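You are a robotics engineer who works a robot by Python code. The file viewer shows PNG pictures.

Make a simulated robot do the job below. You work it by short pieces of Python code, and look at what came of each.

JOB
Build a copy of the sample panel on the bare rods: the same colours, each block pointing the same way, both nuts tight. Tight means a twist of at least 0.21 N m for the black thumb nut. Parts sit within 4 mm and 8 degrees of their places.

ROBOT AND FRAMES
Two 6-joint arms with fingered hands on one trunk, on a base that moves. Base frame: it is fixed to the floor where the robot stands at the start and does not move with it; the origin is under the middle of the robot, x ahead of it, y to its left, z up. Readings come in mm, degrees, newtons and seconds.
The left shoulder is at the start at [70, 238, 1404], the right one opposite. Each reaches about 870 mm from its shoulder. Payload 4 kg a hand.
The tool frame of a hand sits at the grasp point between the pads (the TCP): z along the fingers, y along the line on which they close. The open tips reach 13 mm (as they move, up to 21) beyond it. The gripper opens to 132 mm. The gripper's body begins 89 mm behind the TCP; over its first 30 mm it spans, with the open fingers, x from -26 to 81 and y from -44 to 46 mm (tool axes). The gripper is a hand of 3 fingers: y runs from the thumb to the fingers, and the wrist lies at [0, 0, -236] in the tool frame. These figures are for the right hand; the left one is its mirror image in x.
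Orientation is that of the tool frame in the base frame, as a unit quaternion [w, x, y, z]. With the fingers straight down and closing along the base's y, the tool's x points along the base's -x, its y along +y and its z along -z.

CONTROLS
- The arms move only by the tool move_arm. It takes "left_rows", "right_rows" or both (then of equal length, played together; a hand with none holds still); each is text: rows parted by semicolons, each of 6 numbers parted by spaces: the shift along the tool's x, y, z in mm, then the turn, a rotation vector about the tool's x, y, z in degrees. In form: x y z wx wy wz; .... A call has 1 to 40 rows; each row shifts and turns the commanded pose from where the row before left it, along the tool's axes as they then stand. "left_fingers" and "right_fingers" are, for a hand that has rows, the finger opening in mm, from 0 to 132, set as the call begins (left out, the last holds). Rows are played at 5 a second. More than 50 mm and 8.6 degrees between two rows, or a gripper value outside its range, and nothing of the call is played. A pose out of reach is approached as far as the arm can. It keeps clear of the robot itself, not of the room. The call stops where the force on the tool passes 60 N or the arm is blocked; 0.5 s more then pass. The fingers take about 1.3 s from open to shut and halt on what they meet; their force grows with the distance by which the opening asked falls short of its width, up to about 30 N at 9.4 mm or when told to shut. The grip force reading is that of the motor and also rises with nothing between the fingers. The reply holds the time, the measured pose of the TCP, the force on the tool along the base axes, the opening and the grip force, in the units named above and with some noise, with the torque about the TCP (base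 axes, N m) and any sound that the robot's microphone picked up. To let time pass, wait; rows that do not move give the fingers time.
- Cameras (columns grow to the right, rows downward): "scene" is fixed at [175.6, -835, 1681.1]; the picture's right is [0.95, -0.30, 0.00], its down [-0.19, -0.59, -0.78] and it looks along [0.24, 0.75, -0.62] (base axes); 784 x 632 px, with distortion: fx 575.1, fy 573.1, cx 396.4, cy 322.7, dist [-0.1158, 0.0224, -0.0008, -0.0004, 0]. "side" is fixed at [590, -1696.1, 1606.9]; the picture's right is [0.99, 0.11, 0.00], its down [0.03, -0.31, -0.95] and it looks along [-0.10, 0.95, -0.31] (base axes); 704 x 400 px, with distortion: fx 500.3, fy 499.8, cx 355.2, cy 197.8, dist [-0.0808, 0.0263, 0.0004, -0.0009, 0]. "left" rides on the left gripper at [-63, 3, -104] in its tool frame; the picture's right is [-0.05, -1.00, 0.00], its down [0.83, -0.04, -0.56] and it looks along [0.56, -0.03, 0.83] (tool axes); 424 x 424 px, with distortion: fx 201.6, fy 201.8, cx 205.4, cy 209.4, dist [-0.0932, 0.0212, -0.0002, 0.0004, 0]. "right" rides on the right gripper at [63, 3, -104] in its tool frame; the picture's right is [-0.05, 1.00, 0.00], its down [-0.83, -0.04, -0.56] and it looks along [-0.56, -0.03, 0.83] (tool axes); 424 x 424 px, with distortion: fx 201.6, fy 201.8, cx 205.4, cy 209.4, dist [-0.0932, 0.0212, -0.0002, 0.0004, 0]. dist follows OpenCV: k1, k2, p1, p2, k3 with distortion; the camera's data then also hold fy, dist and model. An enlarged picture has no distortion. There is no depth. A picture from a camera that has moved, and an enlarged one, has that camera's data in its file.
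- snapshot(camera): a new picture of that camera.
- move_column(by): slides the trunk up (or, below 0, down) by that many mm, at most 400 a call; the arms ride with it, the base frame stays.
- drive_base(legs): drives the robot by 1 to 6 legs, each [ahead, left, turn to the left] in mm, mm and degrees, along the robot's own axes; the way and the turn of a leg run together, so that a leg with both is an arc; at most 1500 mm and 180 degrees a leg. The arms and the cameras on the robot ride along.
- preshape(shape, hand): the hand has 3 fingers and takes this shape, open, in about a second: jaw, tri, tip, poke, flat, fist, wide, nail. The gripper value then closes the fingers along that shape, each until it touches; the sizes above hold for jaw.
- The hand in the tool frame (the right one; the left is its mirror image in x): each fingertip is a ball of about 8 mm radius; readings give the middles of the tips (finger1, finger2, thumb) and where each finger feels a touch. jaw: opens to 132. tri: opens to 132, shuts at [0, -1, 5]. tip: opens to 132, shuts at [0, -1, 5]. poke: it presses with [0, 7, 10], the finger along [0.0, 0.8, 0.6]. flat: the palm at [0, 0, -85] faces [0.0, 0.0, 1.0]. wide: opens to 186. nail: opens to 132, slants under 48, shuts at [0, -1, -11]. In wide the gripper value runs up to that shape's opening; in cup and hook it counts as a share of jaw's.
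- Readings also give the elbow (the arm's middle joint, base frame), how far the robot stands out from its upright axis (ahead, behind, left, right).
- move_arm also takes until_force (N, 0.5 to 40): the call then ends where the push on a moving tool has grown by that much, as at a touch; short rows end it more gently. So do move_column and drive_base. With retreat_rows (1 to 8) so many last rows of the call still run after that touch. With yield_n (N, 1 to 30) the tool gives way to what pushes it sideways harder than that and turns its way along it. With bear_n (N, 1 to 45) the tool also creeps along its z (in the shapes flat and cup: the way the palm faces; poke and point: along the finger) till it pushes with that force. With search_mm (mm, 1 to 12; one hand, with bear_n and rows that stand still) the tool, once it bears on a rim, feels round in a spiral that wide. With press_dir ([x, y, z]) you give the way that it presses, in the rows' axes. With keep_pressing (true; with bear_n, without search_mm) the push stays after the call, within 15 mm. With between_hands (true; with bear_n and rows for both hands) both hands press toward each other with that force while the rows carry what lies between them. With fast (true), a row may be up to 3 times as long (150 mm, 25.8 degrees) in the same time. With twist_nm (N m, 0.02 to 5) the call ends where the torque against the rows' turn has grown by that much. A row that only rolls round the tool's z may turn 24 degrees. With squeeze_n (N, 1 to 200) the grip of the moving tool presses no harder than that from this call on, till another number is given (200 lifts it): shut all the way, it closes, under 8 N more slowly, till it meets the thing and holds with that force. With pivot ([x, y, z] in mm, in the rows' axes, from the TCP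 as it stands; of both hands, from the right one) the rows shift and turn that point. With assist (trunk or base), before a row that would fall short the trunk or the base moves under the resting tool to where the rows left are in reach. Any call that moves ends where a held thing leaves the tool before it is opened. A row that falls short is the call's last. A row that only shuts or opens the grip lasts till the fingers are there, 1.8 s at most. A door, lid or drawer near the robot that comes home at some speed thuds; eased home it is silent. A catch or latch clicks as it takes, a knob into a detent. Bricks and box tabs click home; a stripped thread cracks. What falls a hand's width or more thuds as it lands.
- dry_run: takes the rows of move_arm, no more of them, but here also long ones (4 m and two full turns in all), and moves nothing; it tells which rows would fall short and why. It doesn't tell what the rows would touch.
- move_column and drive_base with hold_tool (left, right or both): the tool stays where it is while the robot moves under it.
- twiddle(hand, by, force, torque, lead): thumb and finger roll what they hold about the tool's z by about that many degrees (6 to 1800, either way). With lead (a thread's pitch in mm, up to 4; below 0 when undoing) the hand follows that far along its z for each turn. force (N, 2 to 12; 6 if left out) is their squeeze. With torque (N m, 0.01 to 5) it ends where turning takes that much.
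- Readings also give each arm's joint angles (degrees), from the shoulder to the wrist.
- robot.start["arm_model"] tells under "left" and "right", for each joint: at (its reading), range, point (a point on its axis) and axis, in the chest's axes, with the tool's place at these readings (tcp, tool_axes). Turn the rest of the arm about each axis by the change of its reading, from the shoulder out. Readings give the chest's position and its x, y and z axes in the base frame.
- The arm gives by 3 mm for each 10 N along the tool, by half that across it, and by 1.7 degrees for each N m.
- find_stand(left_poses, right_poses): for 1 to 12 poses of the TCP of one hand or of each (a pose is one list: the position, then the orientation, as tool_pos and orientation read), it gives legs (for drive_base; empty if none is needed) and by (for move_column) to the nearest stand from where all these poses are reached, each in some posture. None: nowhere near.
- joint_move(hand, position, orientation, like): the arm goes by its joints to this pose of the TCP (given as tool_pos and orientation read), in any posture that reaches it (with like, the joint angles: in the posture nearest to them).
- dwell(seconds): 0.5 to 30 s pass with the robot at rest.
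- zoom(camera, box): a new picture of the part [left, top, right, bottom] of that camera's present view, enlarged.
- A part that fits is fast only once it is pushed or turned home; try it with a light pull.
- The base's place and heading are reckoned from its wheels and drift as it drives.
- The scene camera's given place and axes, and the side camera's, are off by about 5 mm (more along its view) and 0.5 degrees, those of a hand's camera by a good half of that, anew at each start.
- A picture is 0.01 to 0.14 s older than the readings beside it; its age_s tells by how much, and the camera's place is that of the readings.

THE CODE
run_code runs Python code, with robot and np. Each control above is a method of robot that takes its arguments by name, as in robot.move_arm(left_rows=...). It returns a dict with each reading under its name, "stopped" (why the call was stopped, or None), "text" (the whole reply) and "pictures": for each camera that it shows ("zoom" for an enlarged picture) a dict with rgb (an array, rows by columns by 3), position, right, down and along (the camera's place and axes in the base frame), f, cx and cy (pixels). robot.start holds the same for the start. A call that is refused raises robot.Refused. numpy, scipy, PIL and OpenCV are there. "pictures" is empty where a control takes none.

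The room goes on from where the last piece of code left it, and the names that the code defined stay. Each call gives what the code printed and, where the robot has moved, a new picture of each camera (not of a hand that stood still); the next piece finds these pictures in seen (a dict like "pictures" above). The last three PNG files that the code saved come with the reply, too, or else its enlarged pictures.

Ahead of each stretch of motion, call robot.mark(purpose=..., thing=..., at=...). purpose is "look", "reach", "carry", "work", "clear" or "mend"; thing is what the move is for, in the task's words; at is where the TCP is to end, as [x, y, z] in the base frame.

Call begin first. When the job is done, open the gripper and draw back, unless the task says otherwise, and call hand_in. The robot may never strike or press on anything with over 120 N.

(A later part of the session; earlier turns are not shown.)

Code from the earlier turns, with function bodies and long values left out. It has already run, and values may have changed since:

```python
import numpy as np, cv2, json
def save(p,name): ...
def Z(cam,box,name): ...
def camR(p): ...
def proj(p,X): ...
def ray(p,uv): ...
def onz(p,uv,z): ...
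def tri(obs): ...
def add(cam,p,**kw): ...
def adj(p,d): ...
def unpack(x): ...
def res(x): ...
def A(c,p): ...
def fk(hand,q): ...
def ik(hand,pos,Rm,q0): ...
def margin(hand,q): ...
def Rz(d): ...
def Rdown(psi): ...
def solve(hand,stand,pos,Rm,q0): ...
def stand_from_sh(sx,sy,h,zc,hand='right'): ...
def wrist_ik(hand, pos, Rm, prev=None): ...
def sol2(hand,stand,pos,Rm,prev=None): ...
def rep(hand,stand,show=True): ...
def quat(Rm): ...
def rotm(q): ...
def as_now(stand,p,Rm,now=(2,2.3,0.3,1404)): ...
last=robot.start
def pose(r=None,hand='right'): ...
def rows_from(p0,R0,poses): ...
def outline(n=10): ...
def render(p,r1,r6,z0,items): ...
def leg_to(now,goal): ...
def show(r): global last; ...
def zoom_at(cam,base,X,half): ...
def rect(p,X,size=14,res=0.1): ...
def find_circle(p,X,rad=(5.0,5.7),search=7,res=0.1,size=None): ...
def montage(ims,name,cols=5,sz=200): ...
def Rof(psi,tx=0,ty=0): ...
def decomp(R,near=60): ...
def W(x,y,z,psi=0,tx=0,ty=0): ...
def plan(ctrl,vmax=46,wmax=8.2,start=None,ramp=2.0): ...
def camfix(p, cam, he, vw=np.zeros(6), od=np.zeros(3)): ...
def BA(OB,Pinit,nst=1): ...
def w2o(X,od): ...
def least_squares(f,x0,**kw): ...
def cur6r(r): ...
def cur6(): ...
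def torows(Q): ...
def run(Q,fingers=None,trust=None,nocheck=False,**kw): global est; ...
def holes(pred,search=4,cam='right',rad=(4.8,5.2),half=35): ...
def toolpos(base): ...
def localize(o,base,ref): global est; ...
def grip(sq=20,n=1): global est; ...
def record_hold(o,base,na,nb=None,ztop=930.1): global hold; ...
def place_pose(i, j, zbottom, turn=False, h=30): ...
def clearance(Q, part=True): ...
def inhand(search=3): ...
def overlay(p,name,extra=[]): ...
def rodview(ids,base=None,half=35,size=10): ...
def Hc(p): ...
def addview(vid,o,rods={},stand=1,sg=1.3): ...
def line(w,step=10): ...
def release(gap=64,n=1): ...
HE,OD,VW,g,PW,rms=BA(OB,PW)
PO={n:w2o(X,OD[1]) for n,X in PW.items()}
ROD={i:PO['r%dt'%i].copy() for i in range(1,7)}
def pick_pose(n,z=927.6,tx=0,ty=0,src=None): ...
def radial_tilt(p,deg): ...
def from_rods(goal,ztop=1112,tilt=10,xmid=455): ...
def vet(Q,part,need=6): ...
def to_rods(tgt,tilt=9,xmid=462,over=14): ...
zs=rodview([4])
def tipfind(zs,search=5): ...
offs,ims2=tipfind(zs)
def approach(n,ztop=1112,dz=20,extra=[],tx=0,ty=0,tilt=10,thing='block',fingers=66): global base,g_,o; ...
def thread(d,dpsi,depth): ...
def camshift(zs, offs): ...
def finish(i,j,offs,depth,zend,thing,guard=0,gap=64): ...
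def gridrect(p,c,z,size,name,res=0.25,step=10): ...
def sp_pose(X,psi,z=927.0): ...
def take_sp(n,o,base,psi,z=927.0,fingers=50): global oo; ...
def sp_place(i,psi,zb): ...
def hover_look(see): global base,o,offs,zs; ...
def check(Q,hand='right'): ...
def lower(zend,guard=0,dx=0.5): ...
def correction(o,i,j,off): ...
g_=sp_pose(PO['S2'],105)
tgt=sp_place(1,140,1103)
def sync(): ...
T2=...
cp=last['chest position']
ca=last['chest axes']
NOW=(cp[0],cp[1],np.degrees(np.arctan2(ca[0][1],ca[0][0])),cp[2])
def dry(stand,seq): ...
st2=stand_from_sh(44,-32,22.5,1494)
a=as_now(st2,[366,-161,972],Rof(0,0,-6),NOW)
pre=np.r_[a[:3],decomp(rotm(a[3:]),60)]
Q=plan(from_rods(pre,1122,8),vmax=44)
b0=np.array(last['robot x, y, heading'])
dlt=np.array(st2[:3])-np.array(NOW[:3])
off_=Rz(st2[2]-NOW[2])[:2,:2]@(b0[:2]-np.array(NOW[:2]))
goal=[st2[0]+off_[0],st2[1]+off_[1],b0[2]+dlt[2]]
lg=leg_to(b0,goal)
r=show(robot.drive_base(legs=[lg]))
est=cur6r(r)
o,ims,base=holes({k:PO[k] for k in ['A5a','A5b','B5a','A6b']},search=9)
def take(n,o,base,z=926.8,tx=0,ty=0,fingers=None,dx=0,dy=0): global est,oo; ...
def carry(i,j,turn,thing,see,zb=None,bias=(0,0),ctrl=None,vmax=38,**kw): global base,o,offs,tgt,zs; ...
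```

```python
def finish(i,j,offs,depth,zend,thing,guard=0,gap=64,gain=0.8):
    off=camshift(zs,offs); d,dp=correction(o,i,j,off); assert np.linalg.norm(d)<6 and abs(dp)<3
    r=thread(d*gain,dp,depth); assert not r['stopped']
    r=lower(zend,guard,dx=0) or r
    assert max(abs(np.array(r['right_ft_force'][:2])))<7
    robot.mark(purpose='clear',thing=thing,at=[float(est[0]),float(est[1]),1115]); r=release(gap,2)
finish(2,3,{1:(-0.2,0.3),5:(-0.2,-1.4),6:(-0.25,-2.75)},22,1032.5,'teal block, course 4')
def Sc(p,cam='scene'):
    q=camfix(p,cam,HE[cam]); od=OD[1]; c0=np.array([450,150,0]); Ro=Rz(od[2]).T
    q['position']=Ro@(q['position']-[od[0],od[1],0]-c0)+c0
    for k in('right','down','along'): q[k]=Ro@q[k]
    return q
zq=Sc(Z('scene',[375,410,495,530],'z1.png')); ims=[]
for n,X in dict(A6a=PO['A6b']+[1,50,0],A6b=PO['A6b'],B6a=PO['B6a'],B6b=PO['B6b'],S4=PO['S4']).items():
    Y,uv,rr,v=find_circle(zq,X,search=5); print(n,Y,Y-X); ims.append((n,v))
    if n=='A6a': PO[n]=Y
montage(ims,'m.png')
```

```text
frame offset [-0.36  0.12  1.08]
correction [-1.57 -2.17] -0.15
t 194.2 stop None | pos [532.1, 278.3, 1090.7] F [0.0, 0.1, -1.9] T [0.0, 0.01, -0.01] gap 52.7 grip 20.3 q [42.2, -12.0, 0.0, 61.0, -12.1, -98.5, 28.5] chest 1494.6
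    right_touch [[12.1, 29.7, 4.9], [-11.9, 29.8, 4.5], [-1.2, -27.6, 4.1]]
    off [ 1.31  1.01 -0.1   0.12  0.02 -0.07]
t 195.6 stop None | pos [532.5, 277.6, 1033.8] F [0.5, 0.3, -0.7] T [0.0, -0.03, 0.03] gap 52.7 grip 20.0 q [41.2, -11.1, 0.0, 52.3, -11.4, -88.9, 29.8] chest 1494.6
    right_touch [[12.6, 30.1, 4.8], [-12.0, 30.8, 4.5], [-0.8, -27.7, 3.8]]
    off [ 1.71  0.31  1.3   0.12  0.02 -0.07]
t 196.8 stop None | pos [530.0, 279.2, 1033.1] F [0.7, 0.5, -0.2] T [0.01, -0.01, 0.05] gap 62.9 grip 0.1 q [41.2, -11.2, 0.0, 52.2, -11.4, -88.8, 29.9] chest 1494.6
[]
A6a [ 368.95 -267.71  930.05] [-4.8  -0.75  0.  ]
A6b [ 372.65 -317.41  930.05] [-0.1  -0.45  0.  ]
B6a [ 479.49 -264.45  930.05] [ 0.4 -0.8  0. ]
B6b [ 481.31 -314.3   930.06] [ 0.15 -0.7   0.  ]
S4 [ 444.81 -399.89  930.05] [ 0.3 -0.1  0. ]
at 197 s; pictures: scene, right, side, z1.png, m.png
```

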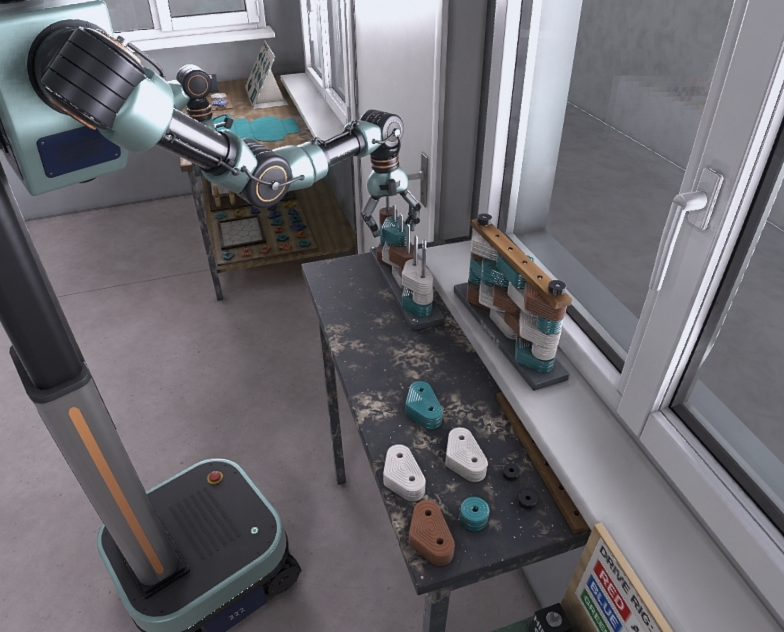

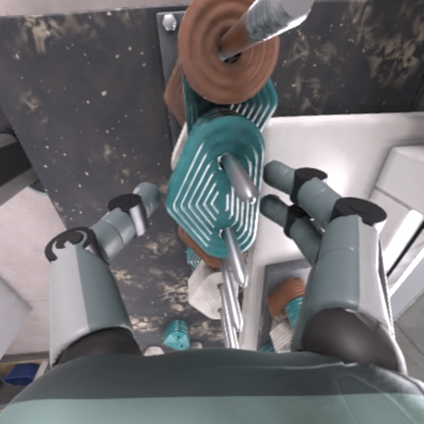

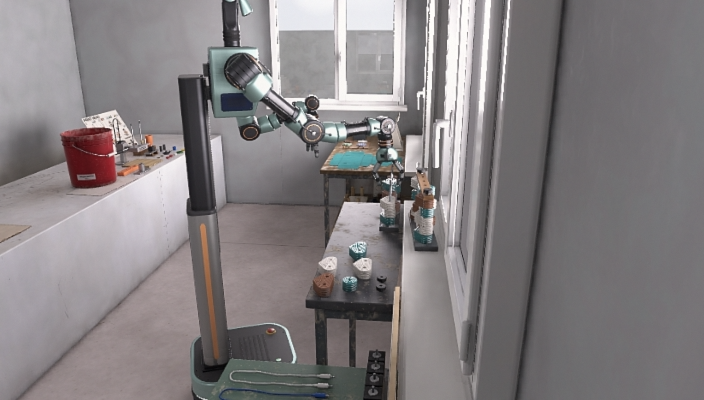

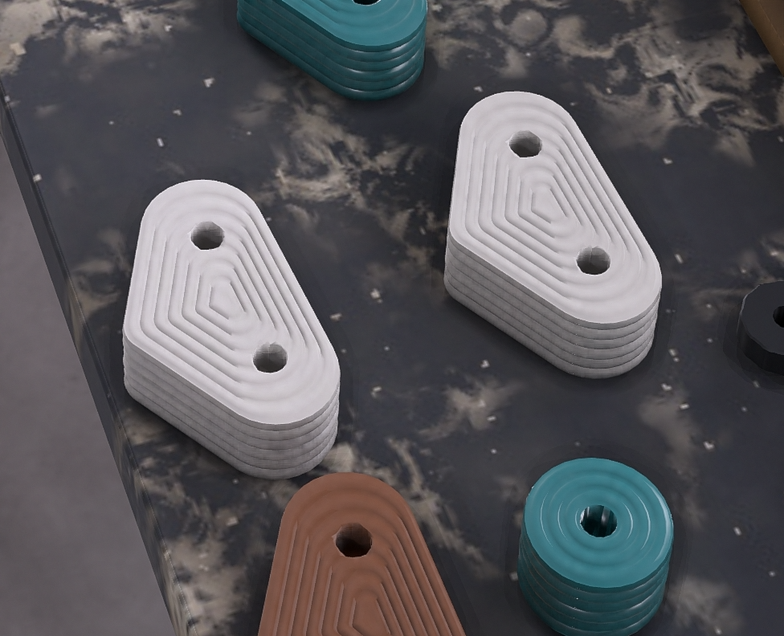

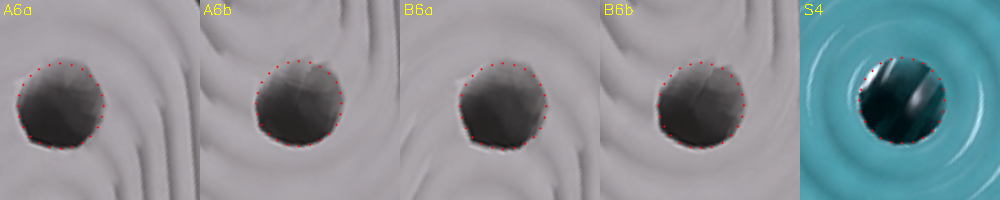

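```python
def approach2(n,ctrl,z=926.8,dz=20,extra=[],tx=0,ty=0,thing='block',fingers=68):
    global g_,o,base
    g_=pick_pose(n,z,tx=tx,ty=ty); hv=g_+[0,0,dz,0,0,0]; print(g_)
    Q=plan(ctrl(hv),vmax=44,ramp=2.5); vet(Q,False); print(check(Q))
    robot.mark(purpose='reach',thing=thing,at=[float(v) for v in g_[:3]])
    r=run(Q,fingers=fingers,trust=1)
    o,ims,base=holes({k:PO[k] for k in [n+'a',n+'b']+extra},search=5); montage(ims,'m.png'); print(toolpos(base),est)
    assert all(np.linalg.norm(v[0]-PO[k])<5.5 for k,v in o.items()) and abs(np.linalg.norm(o[n+'a'][0]-o[n+'b'][0])-50)<1.2
def away(ztop,xm=450):
    def f(hv):
        s=est.copy(); m1=[xm,s[1]-35]; m2=[(xm+hv[0])/2+10,(s[1]+hv[1])/2-30]
        return [np.r_[s[:2],ztop-12,s[3:]],np.r_[s[:2],ztop+10,s[3]+(hv[3]-s[3])*0.03,s[4:]],np.r_[m1,ztop+2,s[3]*0.75+hv[3]*0.25,radial_tilt(m1,9)],
                np.r_[m2,1030,s[3]*0.35+hv[3]*0.65,radial_tilt(m2,5)],np.r_[hv[:2],hv[2]+40,hv[3]+(s[3]-hv[3])*0.03,hv[4:]],hv]
    return f
est[:3]+=[0.5,0.5,0.7]
approach2('B6',away(1114),thing='white block for course 4')
take('B6',o,base)
def toward(over=14,xm=462,lift=55,tilt=8):
    def f(t):
        s=est.copy(); m1=[(s[0]+xm)/2+5,(s[1]+t[1])/2]; m2=[xm,t[1]-50]; m3=[t[0]-45,t[1]-8]
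        a=lambda k: s[3]+(t[3]-s[3])*k
        return [np.r_[s[:2],s[2]+lift,a(0.01),s[4:]],np.r_[m1,1030,a(0.42),radial_tilt(m1,4)],np.r_[m2,t[2]-5,a(0.78),radial_tilt(m2,tilt)],np.r_[m3,t[2]+over+4,a(0.95),np.array(radial_tilt(m3,tilt*0.6))*0.7+t[4:]*0.6],t+[0,0,over,0,0,0],t]
    return f
carry(4,5,True,'white block, course 4, rods 4-5',[6,2,1],zb=1088,ctrl=toward(over=18))
```

```text
[ 471.13 -289.    926.8     2.37    0.      0.  ]
rows 19 joint margin (4, 6, 0) ik err 0 clear [14, 14, 22, 26, 31, 32, 29, 21, 31, 63, 73, 100, 135, 173, 213, 253, 286, 304, 308]
[(12, 2, 0), (11, 2, 0), (11, 2, 0), (8, 6, 0), (5, 6, 0), (4, 6, 0), (4, 6, 0), (6, 6, 0), (8, 6, 0), (11, 6, 0), (16, 6, 0), (21, 6, 0), (26, 6, 0), (31, 6, 0), (35, 6, 0), (38, 6, 0), (40, 6, 0), (42, 6, 0), (43, 6, 0)]
t 201.7 stop None | pos [470.7, -289.8, 947.5] F [-0.5, -0.4, 0.9] T [-0.02, -0.01, -0.02] gap 67.2 grip 0.0 q [1.7, 51.8, 0.0, 58.1, 55.7, -72.2, -5.2] chest 1494.4
    off [-0.43 -0.8   0.7  -0.1   0.16  0.  ]
B6a [ 479.29 -265.7   930.05] [ 0.2  -2.05  0.  ] 5.1
B6b [ 481.11 -315.8   930.06] [-0.05 -2.2   0.  ] 4.85
[ 470.71 -288.97  949.3 ] [ 471.13 -289.    946.8     2.37    0.      0.  ]
shift [  0.49  -2.11 -20.    -0.29   0.     0.  ]
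t 203.3 stop None | pos [471.0, -291.7, 926.3] F [0.4, 0.7, 0.0] T [0.02, 0.0, 0.01] gap 67.2 grip 0.1 q [5.2, 48.8, 0.0, 51.7, 52.9, -70.1, -9.1] chest 1494.4
    off [-0.62 -0.59 -0.5   0.03  0.17 -0.16]
t 204.4 stop None | pos [470.9, -291.6, 926.0] F [-0.2, 0.3, 0.3] T [0.01, -0.02, 0.05] gap 52.9 grip 19.9 q [5.2, 48.8, 0.0, 51.7, 52.9, -70.1, -9.1] chest 1494.3
    right_touch [[12.5, 29.3, 4.6], [-12.4, 28.5, 5.2], [0.8, -29.3, 3.8]]
[[12.2, 35.4, 6.0], [-11.6, 34.9, 5.4], [-0.9, -35.5, 4.9]]
B6a [ 479.49 -265.2   930.05] [0.2 0.5 0. ] 5.1
B6b [ 481.21 -314.75  930.06] [0.1  1.05 0.  ] 4.75
hold {'a': array([26.23,  9.11, -3.83]), 'b': array([-23.36,   8.96,  -3.84]), 'up': array([ 0.,  0., -1.])}
{'a': array([26.05,  9.14, -3.32]), 'b': array([-23.79,   8.99,  -3.33]), 'up': array([ 0.,  0., -1.])}
[ 551.18  179.18 1114.64  180.16   -0.      0.17]
rows 26 joint margin (-1, 6, 0) ik err 0 clear [309, 300, 281, 257, 236, 217, 201, 184, 160, 138, 115, 94, 79, 71, 52, 37, 31, 34, 30, 24, 29, 24, 25, 24, 23, 20]
Traceback (most recent call last):
  File "code69", line 24, in <module>
    carry(4,5,True,'white block, course 4, rods 4-5',[6,2,1],zb=1088,ctrl=toward(over=18))
    ~~~~~^^^^^^^^^^^^^^^^^^^^^^^^^^^^^^^^^^^^^^^^^^^^^^^^^^^^^^^^^^^^^^^^^^^^^^^^^^^^^^^^^
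  File "code67", line 18, in carry
    r=run(Q,trust=1)
  File "code25", line 12, in run
    assert d.startswith('every row'), d
           ~~~~~~~~~~~~^^^^^^^^^^^^^
AssertionError: right hand would fall short: row 21 (row 21: joint 5 at its end (1 is at the shoulder); short by 10.0 mm and 4.0 degrees; another posture of the arm reaches the last pose; with assist the robot looks for a place from which the rows are in reach)
right fingertips at the last pose, as now bent (base frame): [[515.0, 167.0, 1109.0], [515.0, 191.0, 1109.0], [585.0, 179.0, 1110.0]]
at 204 s; pictures: scene, right, side, m.png
```

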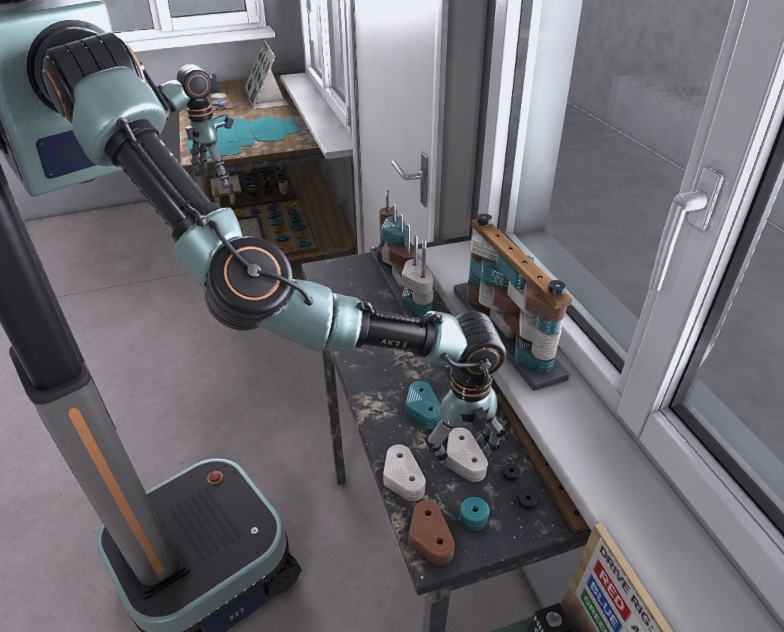

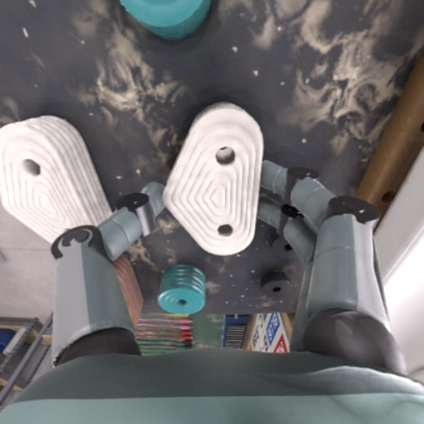

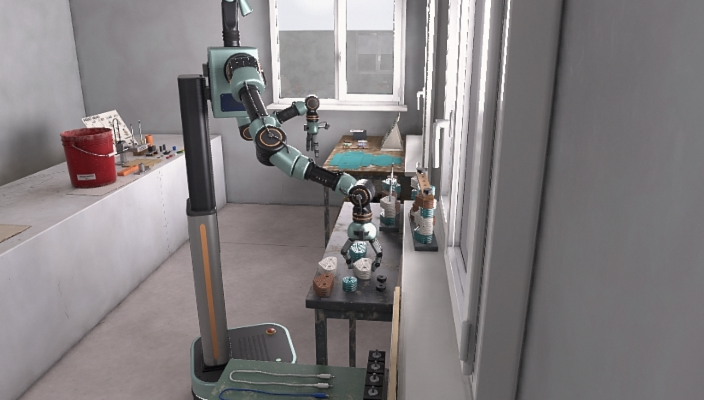

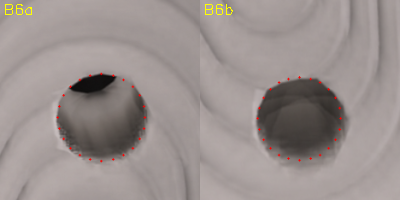

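```python
def vet(Q,part,need=6):
    ck=check(Q); cl=clearance(Q,part); print('rows',len(Q),'joint margin',min(ck),'ik err',max(c[2] for c in ck),'clear',cl); assert min(cl[1:])>=need and max(c[2] for c in ck)<2 and min(ck)[0]>=1
carry(4,5,True,'white block, course 4, rods 4-5',[6,2,1],zb=1088,ctrl=toward(over=14,tilt=14,xm=464))
```

```text
[ 551.18  179.18 1114.64  180.16   -0.      0.17]
rows 26 joint margin (2, 6, 0) ik err 0 clear [309, 299, 281, 257, 235, 217, 201, 184, 159, 138, 114, 94, 79, 69, 49, 34, 28, 31, 28, 23, 29, 22, 22, 21, 21, 20]
t 210.1 stop None | pos [549.5, 180.0, 1112.6] F [0.0, 0.8, -2.7] T [-0.02, 0.01, 0.0] gap 52.4 grip 20.4 q [42.1, 0.4, 0.0, 67.0, 0.5, -109.0, -157.3] chest 1494.5
    right_touch [[12.0, 29.1, 5.1], [-11.3, 28.9, 4.9], [1.3, -30.0, 4.5]]
    off [-1.68  0.82 -2.04 -0.16  0.24 -0.09]
a [ 539.95  155.37 1117.3 ] [ 0.05 -0.15  0.  ] 5.1
b [ 540.05  205.65 1117.64] [0.05 0.3  0.  ] 5.1
rod 6 [-1.3   0.33] 3.3
rod 2 [-1.4   1.43] 1.6
rod 1 [-1.33  1.55] 3.2
[ 548.91  180.91 1113.69] [ 551.18  179.18 1114.64  180.16   -0.      0.17]
at 210 s; pictures: scene, right, side, rods.png, m.png
```

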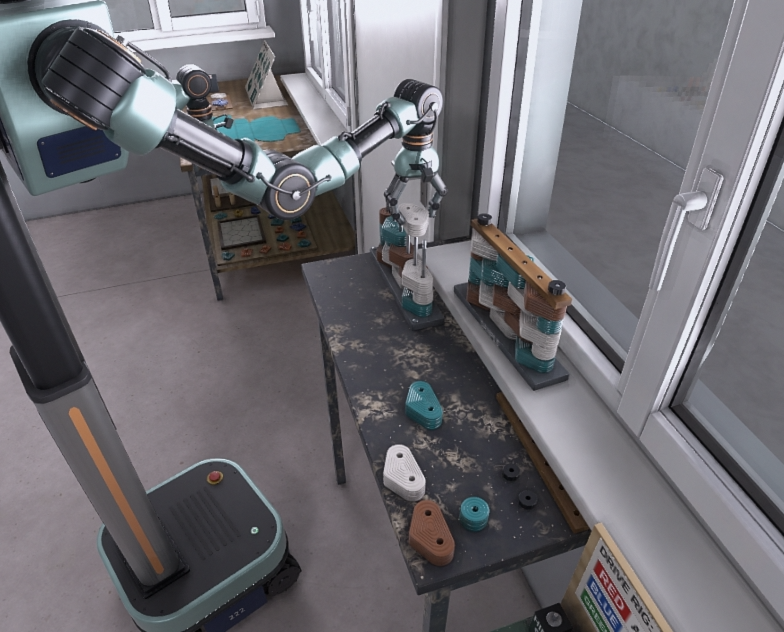

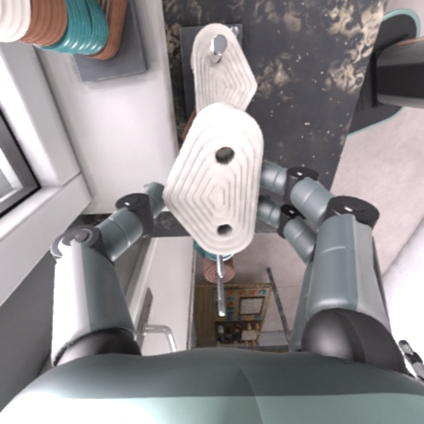

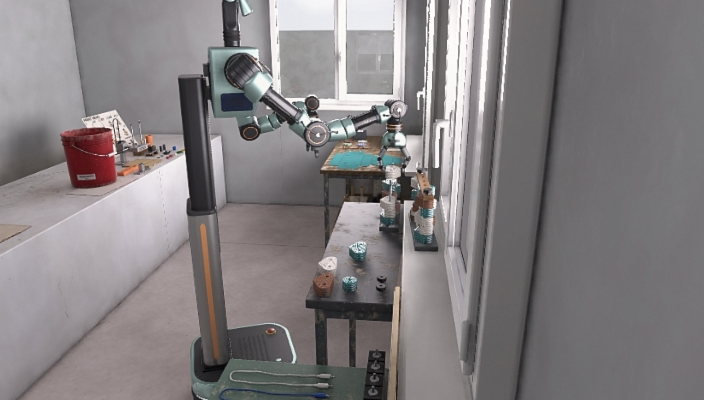

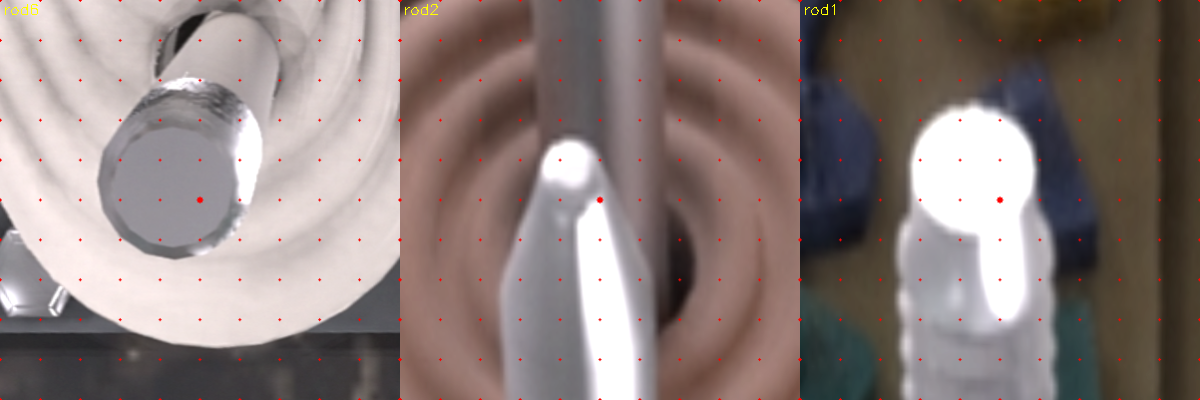

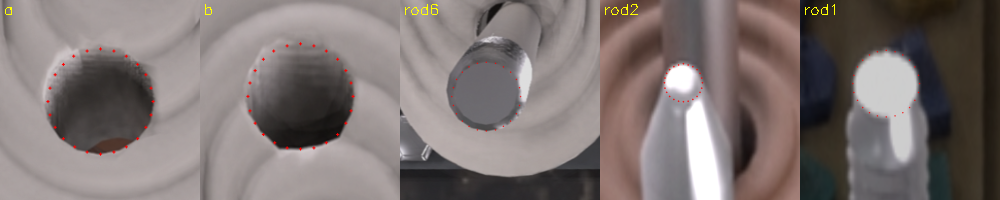

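```python
finish(4,5,{6:(-1.3,0.65),2:(-1.4,1.43),1:(-1.33,1.55)},22,1036.5,'white block, course 4')
ori=np.array(decomp(Rz(15)@Rof(0,0,-7),60))
def sp_pose2(X,ori,z):
    R=Rof(*ori); c=np.array(X,float)-0.65*Rdown(ori[0])[:,1]; c[2]=z-4.8; return np.r_[c-R@[0,0,4.8],ori]
g_=sp_pose2(PO['S4'],ori,924.3); hv=g_+[0,0,24,0,0,0]
est[:3]+=[-0.7,0.5,-1]
Q=plan(away(1112,460)(hv),vmax=44,ramp=2.5); vet(Q,False); print(check(np.r_[Q,[g_]]))
robot.mark(purpose='reach',thing='teal spacer for rod 6',at=[float(v) for v in g_[:3]])
r=run(Q,fingers=50,trust=1)
o,ims,base=holes({'S4':PO['S4'],'A7b':PO['A7b']},search=5); montage(ims,'m.png'); print(toolpos(base),est)
```

```text
frame offset [-1.31  0.74  0.4 ]
correction [ 0.78 -1.5 ] 0.11
t 212.1 stop None | pos [550.8, 177.5, 1092.4] F [0.2, -0.2, -1.6] T [0.04, -0.01, 0.03] gap 52.4 grip 20.1 q [41.1, 0.7, 0.0, 64.7, 0.8, -105.8, -157.5] chest 1494.5
    right_touch [[12.0, 29.0, 5.0], [-10.4, 29.7, 4.4], [0.8, -28.7, 3.7]]
    off [-1.   -0.48 -0.24 -0.28  0.08  0.07]
t 213.4 stop None | pos [550.5, 177.3, 1036.1] F [-0.5, -0.9, -1.6] T [0.01, 0.01, 0.02] gap 52.4 grip 20.2 q [39.8, 0.7, 0.0, 57.1, 0.7, -96.9, -157.6] chest 1494.5
    right_touch [[11.5, 29.1, 5.3], [-10.9, 29.3, 5.3], [1.3, -29.2, 4.2]]
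    off [-1.3  -0.68 -0.4  -0.28  0.08  0.07]
t 214.5 stop None | pos [550.4, 177.6, 1036.0] F [0.5, 0.6, 0.4] T [0.03, -0.03, 0.0] gap 62.9 grip 0.0 q [39.8, 0.6, 0.0, 57.0, 0.7, -96.8, -157.6] chest 1494.5
[]
rows 25 joint margin (1, 6, 0) ik err 0 clear [16, 16, 25, 29, 21, 22, 14, 25, 48, 69, 73, 85, 102, 124, 153, 187, 222, 256, 294, 322, 351, 381, 407, 421, 425]
[(14, 7, 0), (13, 6, 0), (7, 6, 0), (4, 6, 0), (2, 6, 0), (2, 6, 0), (1, 6, 0), (2, 6, 0), (2, 6, 0), (4, 6, 0), (7, 6, 0), (11, 6, 0), (15, 6, 0), (21, 6, 0), (28, 6, 0), (35, 6, 0), (42, 6, 0), (47, 1, 0), (43, 1, 0), (41, 1, 0), (41, 1, 0), (45, 1, 0), (51, 1, 0), (45, 4, 0), (40, 4, 0), (30, 4, 0)]
t 220.1 stop None | pos [443.3, -402.0, 948.4] F [0.3, 0.3, -0.2] T [0.0, 0.03, 0.0] gap 50.2 grip 0.2 q [-5.5, 59.6, 0.0, 43.0, 77.3, -58.8, -39.0] chest 1494.6
    off [-0.02 -1.89  0.14 -0.03  0.2   0.16]
S4 [ 446.26 -399.69  930.05] [1.75 0.1  0.  ] 5.0
A7b [ 375.95 -434.77  930.07] [ 1.3 -1.   0. ] 5.2
[ 444.57 -400.94  950.11] [ 443.32 -400.11  948.26   15.      1.81   -6.76]
at 220 s; pictures: scene, right, side, m.png
```

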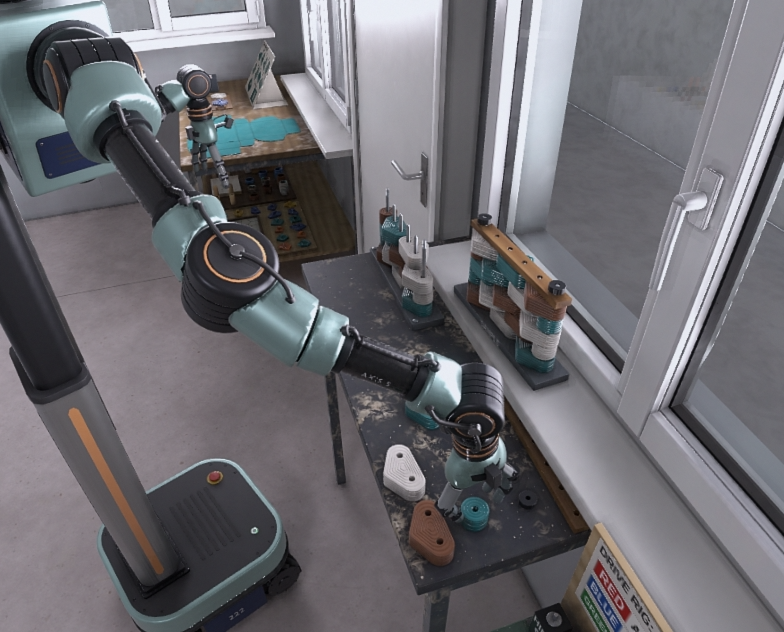

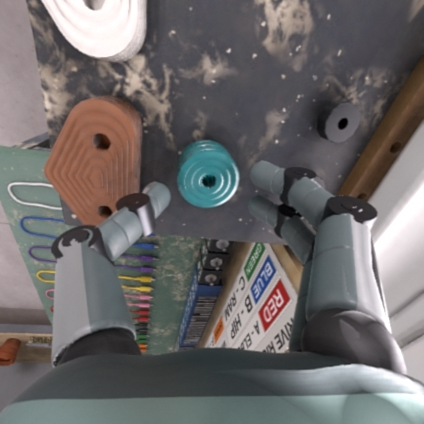

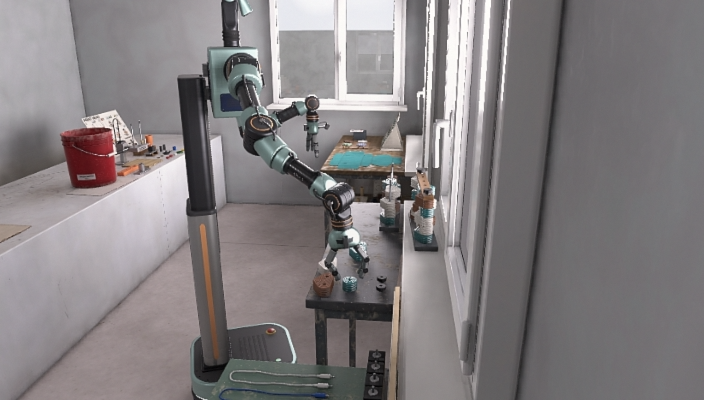

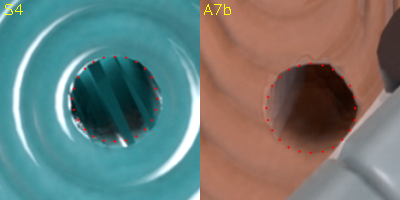

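```python
zbar1=Hc(Z('right',[294,50,424,210],'z1.png')); zbar1_base=base
gp=sp_pose2(o['S4'][0],ori,924.3); w=gp.copy(); w[:2]=est[:2]+gp[:2]-toolpos(base)[:2]+[0.4,0]; w[2]-=0.5; print(w-est)
m=w.copy(); m[2]=est[2]-4
r=run(plan([m,w],vmax=8,ramp=1),until_force=5,trust=1); assert not r['stopped']
r=grip(15); assert 33<r['right_finger_gap']<46
oo,ims,b2=holes({'S4':o['S4'][0]},search=5); record_hold(oo,b2,'S4')
R_=Rof(*ori); c=ROD[6].copy(); c[2]=1102.5+30; tgt=np.r_[c-R_@hold['a'],ori]; print(tgt)
s=est.copy()
Q=plan([np.r_[s[0]+2,s[1]+3,985,s[3:]],W(480,-200,1040,15,0,-8),W(505,10,1132,15,1,-11),tgt+[-3,-10,12,0,0,-1],tgt+[0,0,8,0,0,0],tgt],vmax=40,ramp=3); vet(Q,True)
robot.mark(purpose='carry',thing='teal spacer, course 4, rod 6',at=[540,103,1033])
r=run(Q,trust=1)
hover_look([5,4])
```

```text
[  0.9    0.93 -24.5    0.     0.     0.  ]
t 221.6 stop None | pos [444.6, -399.9, 924.5] F [0.5, -0.4, 1.3] T [0.02, 0.07, 0.03] gap 50.4 grip 0.0 q [2.5, 55.2, 0.0, 34.0, 72.2, -58.3, -44.6] chest 1494.6
    right_touch [None, None, [2.4, -48.7, -11.3]]
    off [ 0.38 -0.72  0.74  0.07  0.05  0.14]
t 223.3 stop None | pos [443.9, -399.4, 923.4] F [0.6, -0.5, 0.2] T [0.01, 0.02, -0.04] gap 37.5 grip 14.9 q [2.8, 55.0, 0.0, 33.5, 72.1, -58.2, -44.9] chest 1494.6
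    right_touch [[8.7, 20.8, 4.3], [-9.1, 21.0, 4.8], [0.4, -20.3, 5.7]]
[[11.9, 26.5, 4.7], [-12.1, 26.6, 5.6], [0.3, -27.2, 5.0]]
S4 [ 445.61 -399.84  930.05] [-0.65 -0.15  0.  ] 5.2
hold {'a': array([-1.3 ,  2.27, -5.31]), 'b': array([-1.3 ,  2.27, -5.31]), 'up': array([-0.  ,  0.12, -0.99])}
[ 540.19  103.88 1126.96   15.      1.81   -6.76]
rows 18 joint margin (2, 6, 0) ik err 0 clear [422, 415, 395, 363, 327, 292, 257, 223, 192, 164, 141, 122, 88, 57, 30, 14, 19, 18]
t 227.9 stop None | pos [539.1, 103.2, 1128.6] F [0.4, -0.1, -1.1] T [-0.01, -0.01, 0.04] gap 37.3 grip 14.8 q [30.5, 10.6, 0.0, 88.4, 9.4, -111.6, 7.0] chest 1494.3
    right_touch [[8.8, 21.4, 3.8], [-9.2, 21.0, 5.4], [-0.7, -21.1, 4.5]]
    off [-1.09 -0.68  1.64  0.07  0.02 -0.28]
a [ 540.48  101.04 1134.27] [-0.15 -0.2   0.  ] 4.95
rod 5 [-1.12 -0.9 ] 1.7
rod 4 [-1.35 -0.5 ] 1.4
[ 538.37  102.26 1128.51] [ 540.19  103.88 1126.96   15.      1.81   -6.76]
at 228 s; pictures: scene, right, side, z1.png, rods.png, m.png
```

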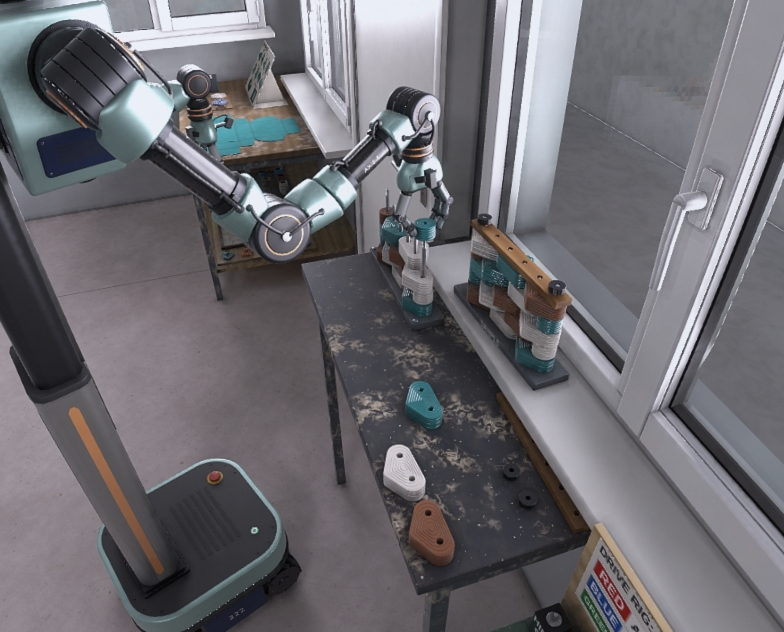

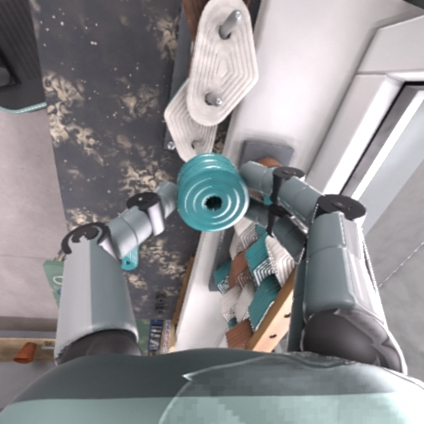

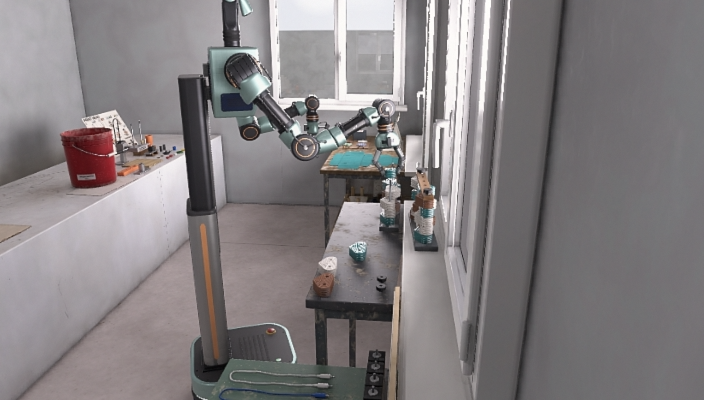

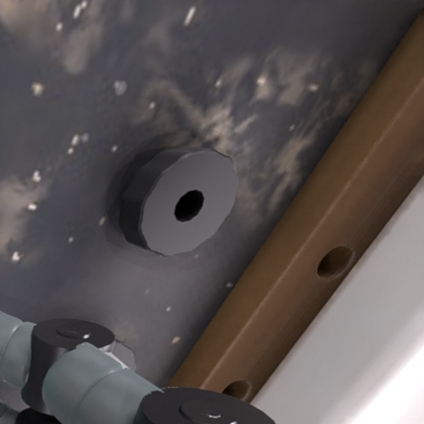

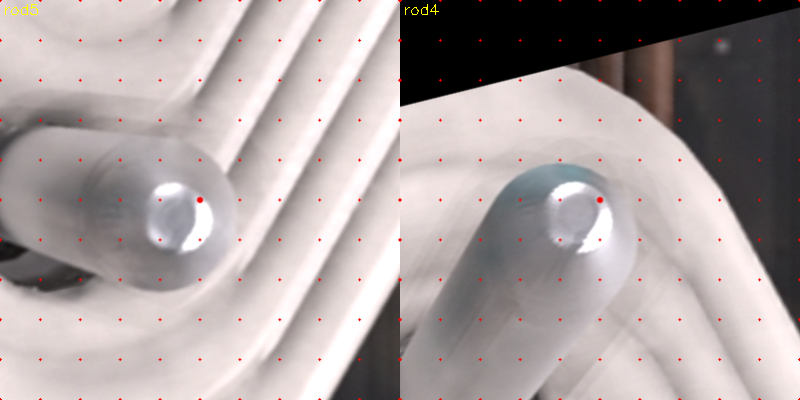

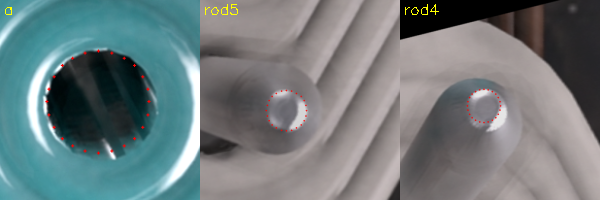

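```python
finish(6,6,{5:(-1.12,-0.9),4:(-1.15,-0.85)},32,1032,'teal spacer, course 4',gap=50,gain=0.6)
est[:3]+=[-0.5,-0.3,0.8]
for tx,ty in[(0,-6),(4,-6),(5,-5)]:
    gp=pick_pose('A6',924,tx,ty); stn=(last['chest position'][0],last['chest position'][1],22.4,1494)
    print(tx,ty,[(n,sol2('right',stn,p,Rof(psi,tx,ty))[1].round(0)) for n,p,psi in [('pick',gp[:3],gp[3]),('hi',gp[:3]+[0,0,25],gp[3]),('lo',[533,328,1062],0)]])
```

```text
frame offset [-1.14 -0.88  0.03]
correction [0.45 1.12] 0
t 229.8 stop None | pos [541.2, 102.5, 1095.1] F [0.4, 0.7, -1.4] T [0.05, 0.01, 0.0] gap 37.3 grip 15.2 q [28.6, 10.0, 0.0, 85.1, 8.7, -106.6, 6.5] chest 1494.3
    right_touch [[8.2, 20.7, 4.0], [-9.1, 21.3, 5.6], [-1.4, -22.1, 5.0]]
    off [ 0.74 -2.05  0.14  0.07  0.07 -0.03]
t 231.1 stop None | pos [540.6, 103.6, 1032.0] F [-0.4, -0.3, -1.2] T [-0.01, 0.01, 0.03] gap 37.3 grip 15.3 q [25.8, 8.9, 0.0, 77.7, 7.5, -96.4, 5.7] chest 1494.3
    right_touch [[8.6, 21.4, 4.0], [-9.0, 21.5, 5.2], [-1.0, -21.4, 5.1]]
    off [ 0.14 -0.95  0.    0.07 -0.   -0.12]
t 232.4 stop None | pos [540.3, 103.7, 1032.4] F [-0.6, -0.8, 0.3] T [0.0, -0.01, -0.02] gap 49.7 grip 0.1 q [25.7, 9.0, 0.0, 77.8, 7.5, -96.4, 5.7] chest 1494.3
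[]
0 -6 [('pick', array([-37.,  65.,   0.,  83.,  69., -44.,  10.])), ('hi', array([-47.,  76.,   0.,  87.,  76., -37.,  16.])), ('lo', array([ 51., -15.,   0.,  39., -13., -86.,  34.]))]
4 -6 [('pick', array([-37.,  66.,   0.,  80.,  78., -43.,   2.])), ('hi', array([-77., 103.,   0.,  84., 145., -10., -24.])), ('lo', array([ 47., -14.,   0.,  45.,  -9., -86.,  32.]))]
5 -5 [('pick', array([-36.,  65.,   0.,  78.,  80., -44.,  -0.])), ('hi', array([-46.,  75.,   0.,  83.,  89., -37.,   3.])), ('lo', array([ 48., -14.,   0.,  45.,  -8., -86.,  32.]))]
at 232 s; pictures: scene, right, side
```

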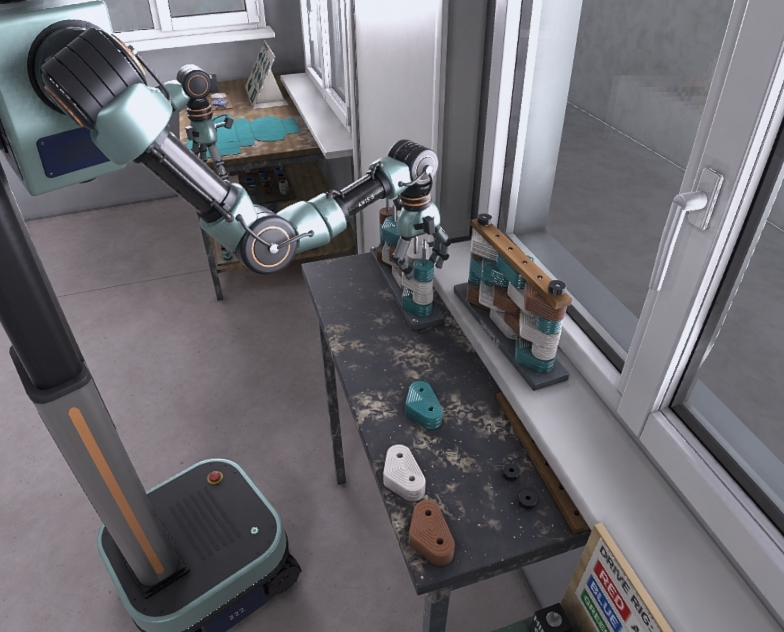

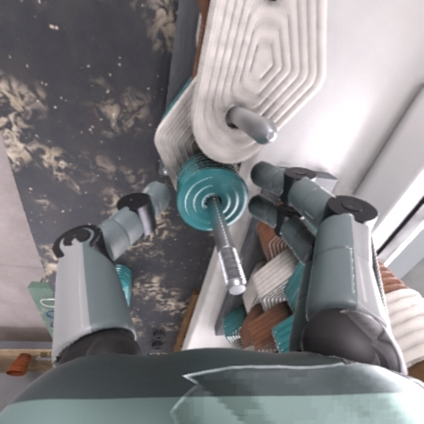

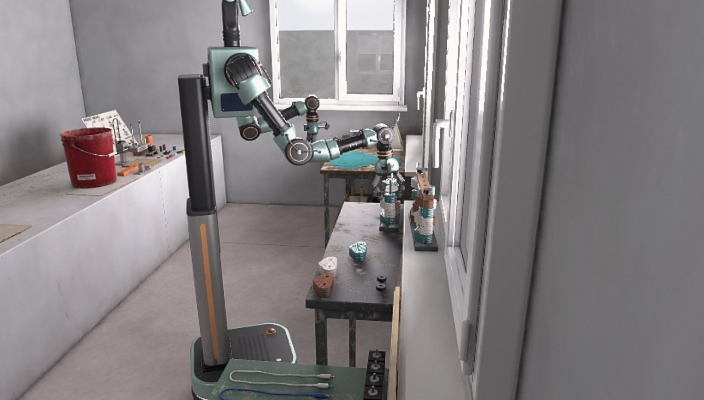

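```python
def away2(ztop,xm=470):
    def f(hv):
        s=est.copy(); m1=[xm,s[1]-45]
        return [np.r_[s[:2],ztop-12,s[3:]],np.r_[s[0]-2,s[1]-2,ztop+10,s[3]+(hv[3]-s[3])*0.03,s[4:]],np.r_[m1,ztop,s[3]*0.7+hv[3]*0.3,radial_tilt(m1,12)],
                np.r_[hv[0]+5,hv[1]+10,hv[2]+70,hv[3]+(s[3]-hv[3])*0.06,hv[4],hv[5]-2],hv]
    return f
approach2('B5',away2(1118),thing='teal block for course 5')
take('B5',o,base)
carry(3,4,True,'teal block, course 5, rods 3-4',[5,1],zb=1088,ctrl=toward(over=14,tilt=14,xm=452))
```

```text
[ 444.62 -160.88  926.8     0.84    0.      0.  ]
rows 13 joint margin (3, 6, 0) ik err 0 clear [22, 22, 21, 12, 28, 62, 98, 112, 131, 156, 177, 186, 189]
[(17, 6, 0), (13, 6, 0), (7, 6, 0), (3, 6, 0), (5, 6, 0), (9, 6, 0), (14, 6, 0), (20, 6, 0), (25, 6, 0), (30, 6, 0), (33, 6, 0), (35, 6, 0), (35, 6, 0)]
t 236.2 stop None | pos [444.9, -161.9, 946.2] F [-0.6, -0.4, 0.1] T [-0.03, 0.01, 0.01] gap 66.8 grip 0.0 q [-3.7, 43.4, 0.0, 80.9, 44.1, -79.7, 15.6] chest 1493.6
    off [ 0.28 -1.02 -0.6   0.14 -0.08  0.08]
B5a [ 453.06 -137.    930.01] [-0.2  -1.25  0.  ] 5.15
B5b [ 453.09 -187.49  930.07] [-0.9  -1.75  0.  ] 5.15
[ 444.92 -160.74  946.7 ] [ 444.62 -160.88  946.8     0.84    0.      0.  ]
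shift [ -0.85  -1.51 -20.    -0.8    0.     0.  ]
t 237.7 stop None | pos [444.2, -162.7, 926.5] F [-0.2, 0.5, -0.4] T [0.0, 0.02, 0.0] gap 66.8 grip 0.0 q [-2.5, 41.1, 0.0, 77.2, 42.1, -78.0, 13.9] chest 1493.6
    off [ 0.43 -0.31 -0.3   0.29 -0.08  0.08]
t 239.1 stop None | pos [443.9, -162.8, 926.0] F [-0.2, -0.8, -0.1] T [0.03, -0.03, 0.03] gap 52.3 grip 19.8 q [-2.5, 41.1, 0.0, 77.2, 42.1, -77.9, 13.8] chest 1493.6
    right_touch [[11.9, 28.6, 5.6], [-11.6, 28.3, 4.0], [1.1, -29.0, 3.7]]
[[11.9, 33.5, 5.4], [-11.7, 33.9, 5.4], [0.6, -35.0, 3.7]]
B5a [ 452.31 -135.7   930.01] [-0.75  1.3   0.  ] 5.05
B5b [ 452.09 -185.59  930.07] [-1.   1.9  0. ] 5.05
hold {'a': array([25.72,  8.94, -4.01]), 'b': array([-24.17,   8.43,  -3.79]), 'up': array([-0.01, -0.  , -1.  ])}
{'a': array([25.67,  8.94, -3.87]), 'b': array([-24.28,   8.44,  -3.66]), 'up': array([-0.01, -0.  , -1.  ])}
[ 550.77  228.79 1114.25  180.58    0.32   -0.08]
rows 26 joint margin (4, 6, 0) ik err 0 clear [189, 182, 169, 154, 142, 135, 117, 100, 83, 68, 61, 56, 44, 39, 41, 42, 41, 43, 41, 39, 36, 24, 23, 21, 21, 19]
t 245.3 stop None | pos [551.0, 228.7, 1112.6] F [-0.1, 0.6, -2.5] T [-0.01, 0.01, -0.01] gap 52.3 grip 20.1 q [46.3, -4.6, 0.0, 59.2, -2.9, -105.4, -155.1] chest 1495.1
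    right_touch [[12.2, 28.9, 4.3], [-10.7, 29.1, 5.3], [0.5, -28.9, 4.0]]
    off [ 0.23 -0.09 -1.65 -0.1   0.01  0.09]
a [ 541.12  203.11 1118.21] [ 0.05 -0.55  0.  ] 5.05
b [ 541.17  253.62 1118.43] [-0.05  0.    0.  ] 5.3
rod 5 [-0.9  0.5] 1.7
rod 1 [-1.    2.75] 3.15
[ 549.91  229.1  1114.35] [ 550.77  228.79 1114.25  180.58    0.32   -0.08]
at 245 s; pictures: scene, right, side, rods.png, m.png
```

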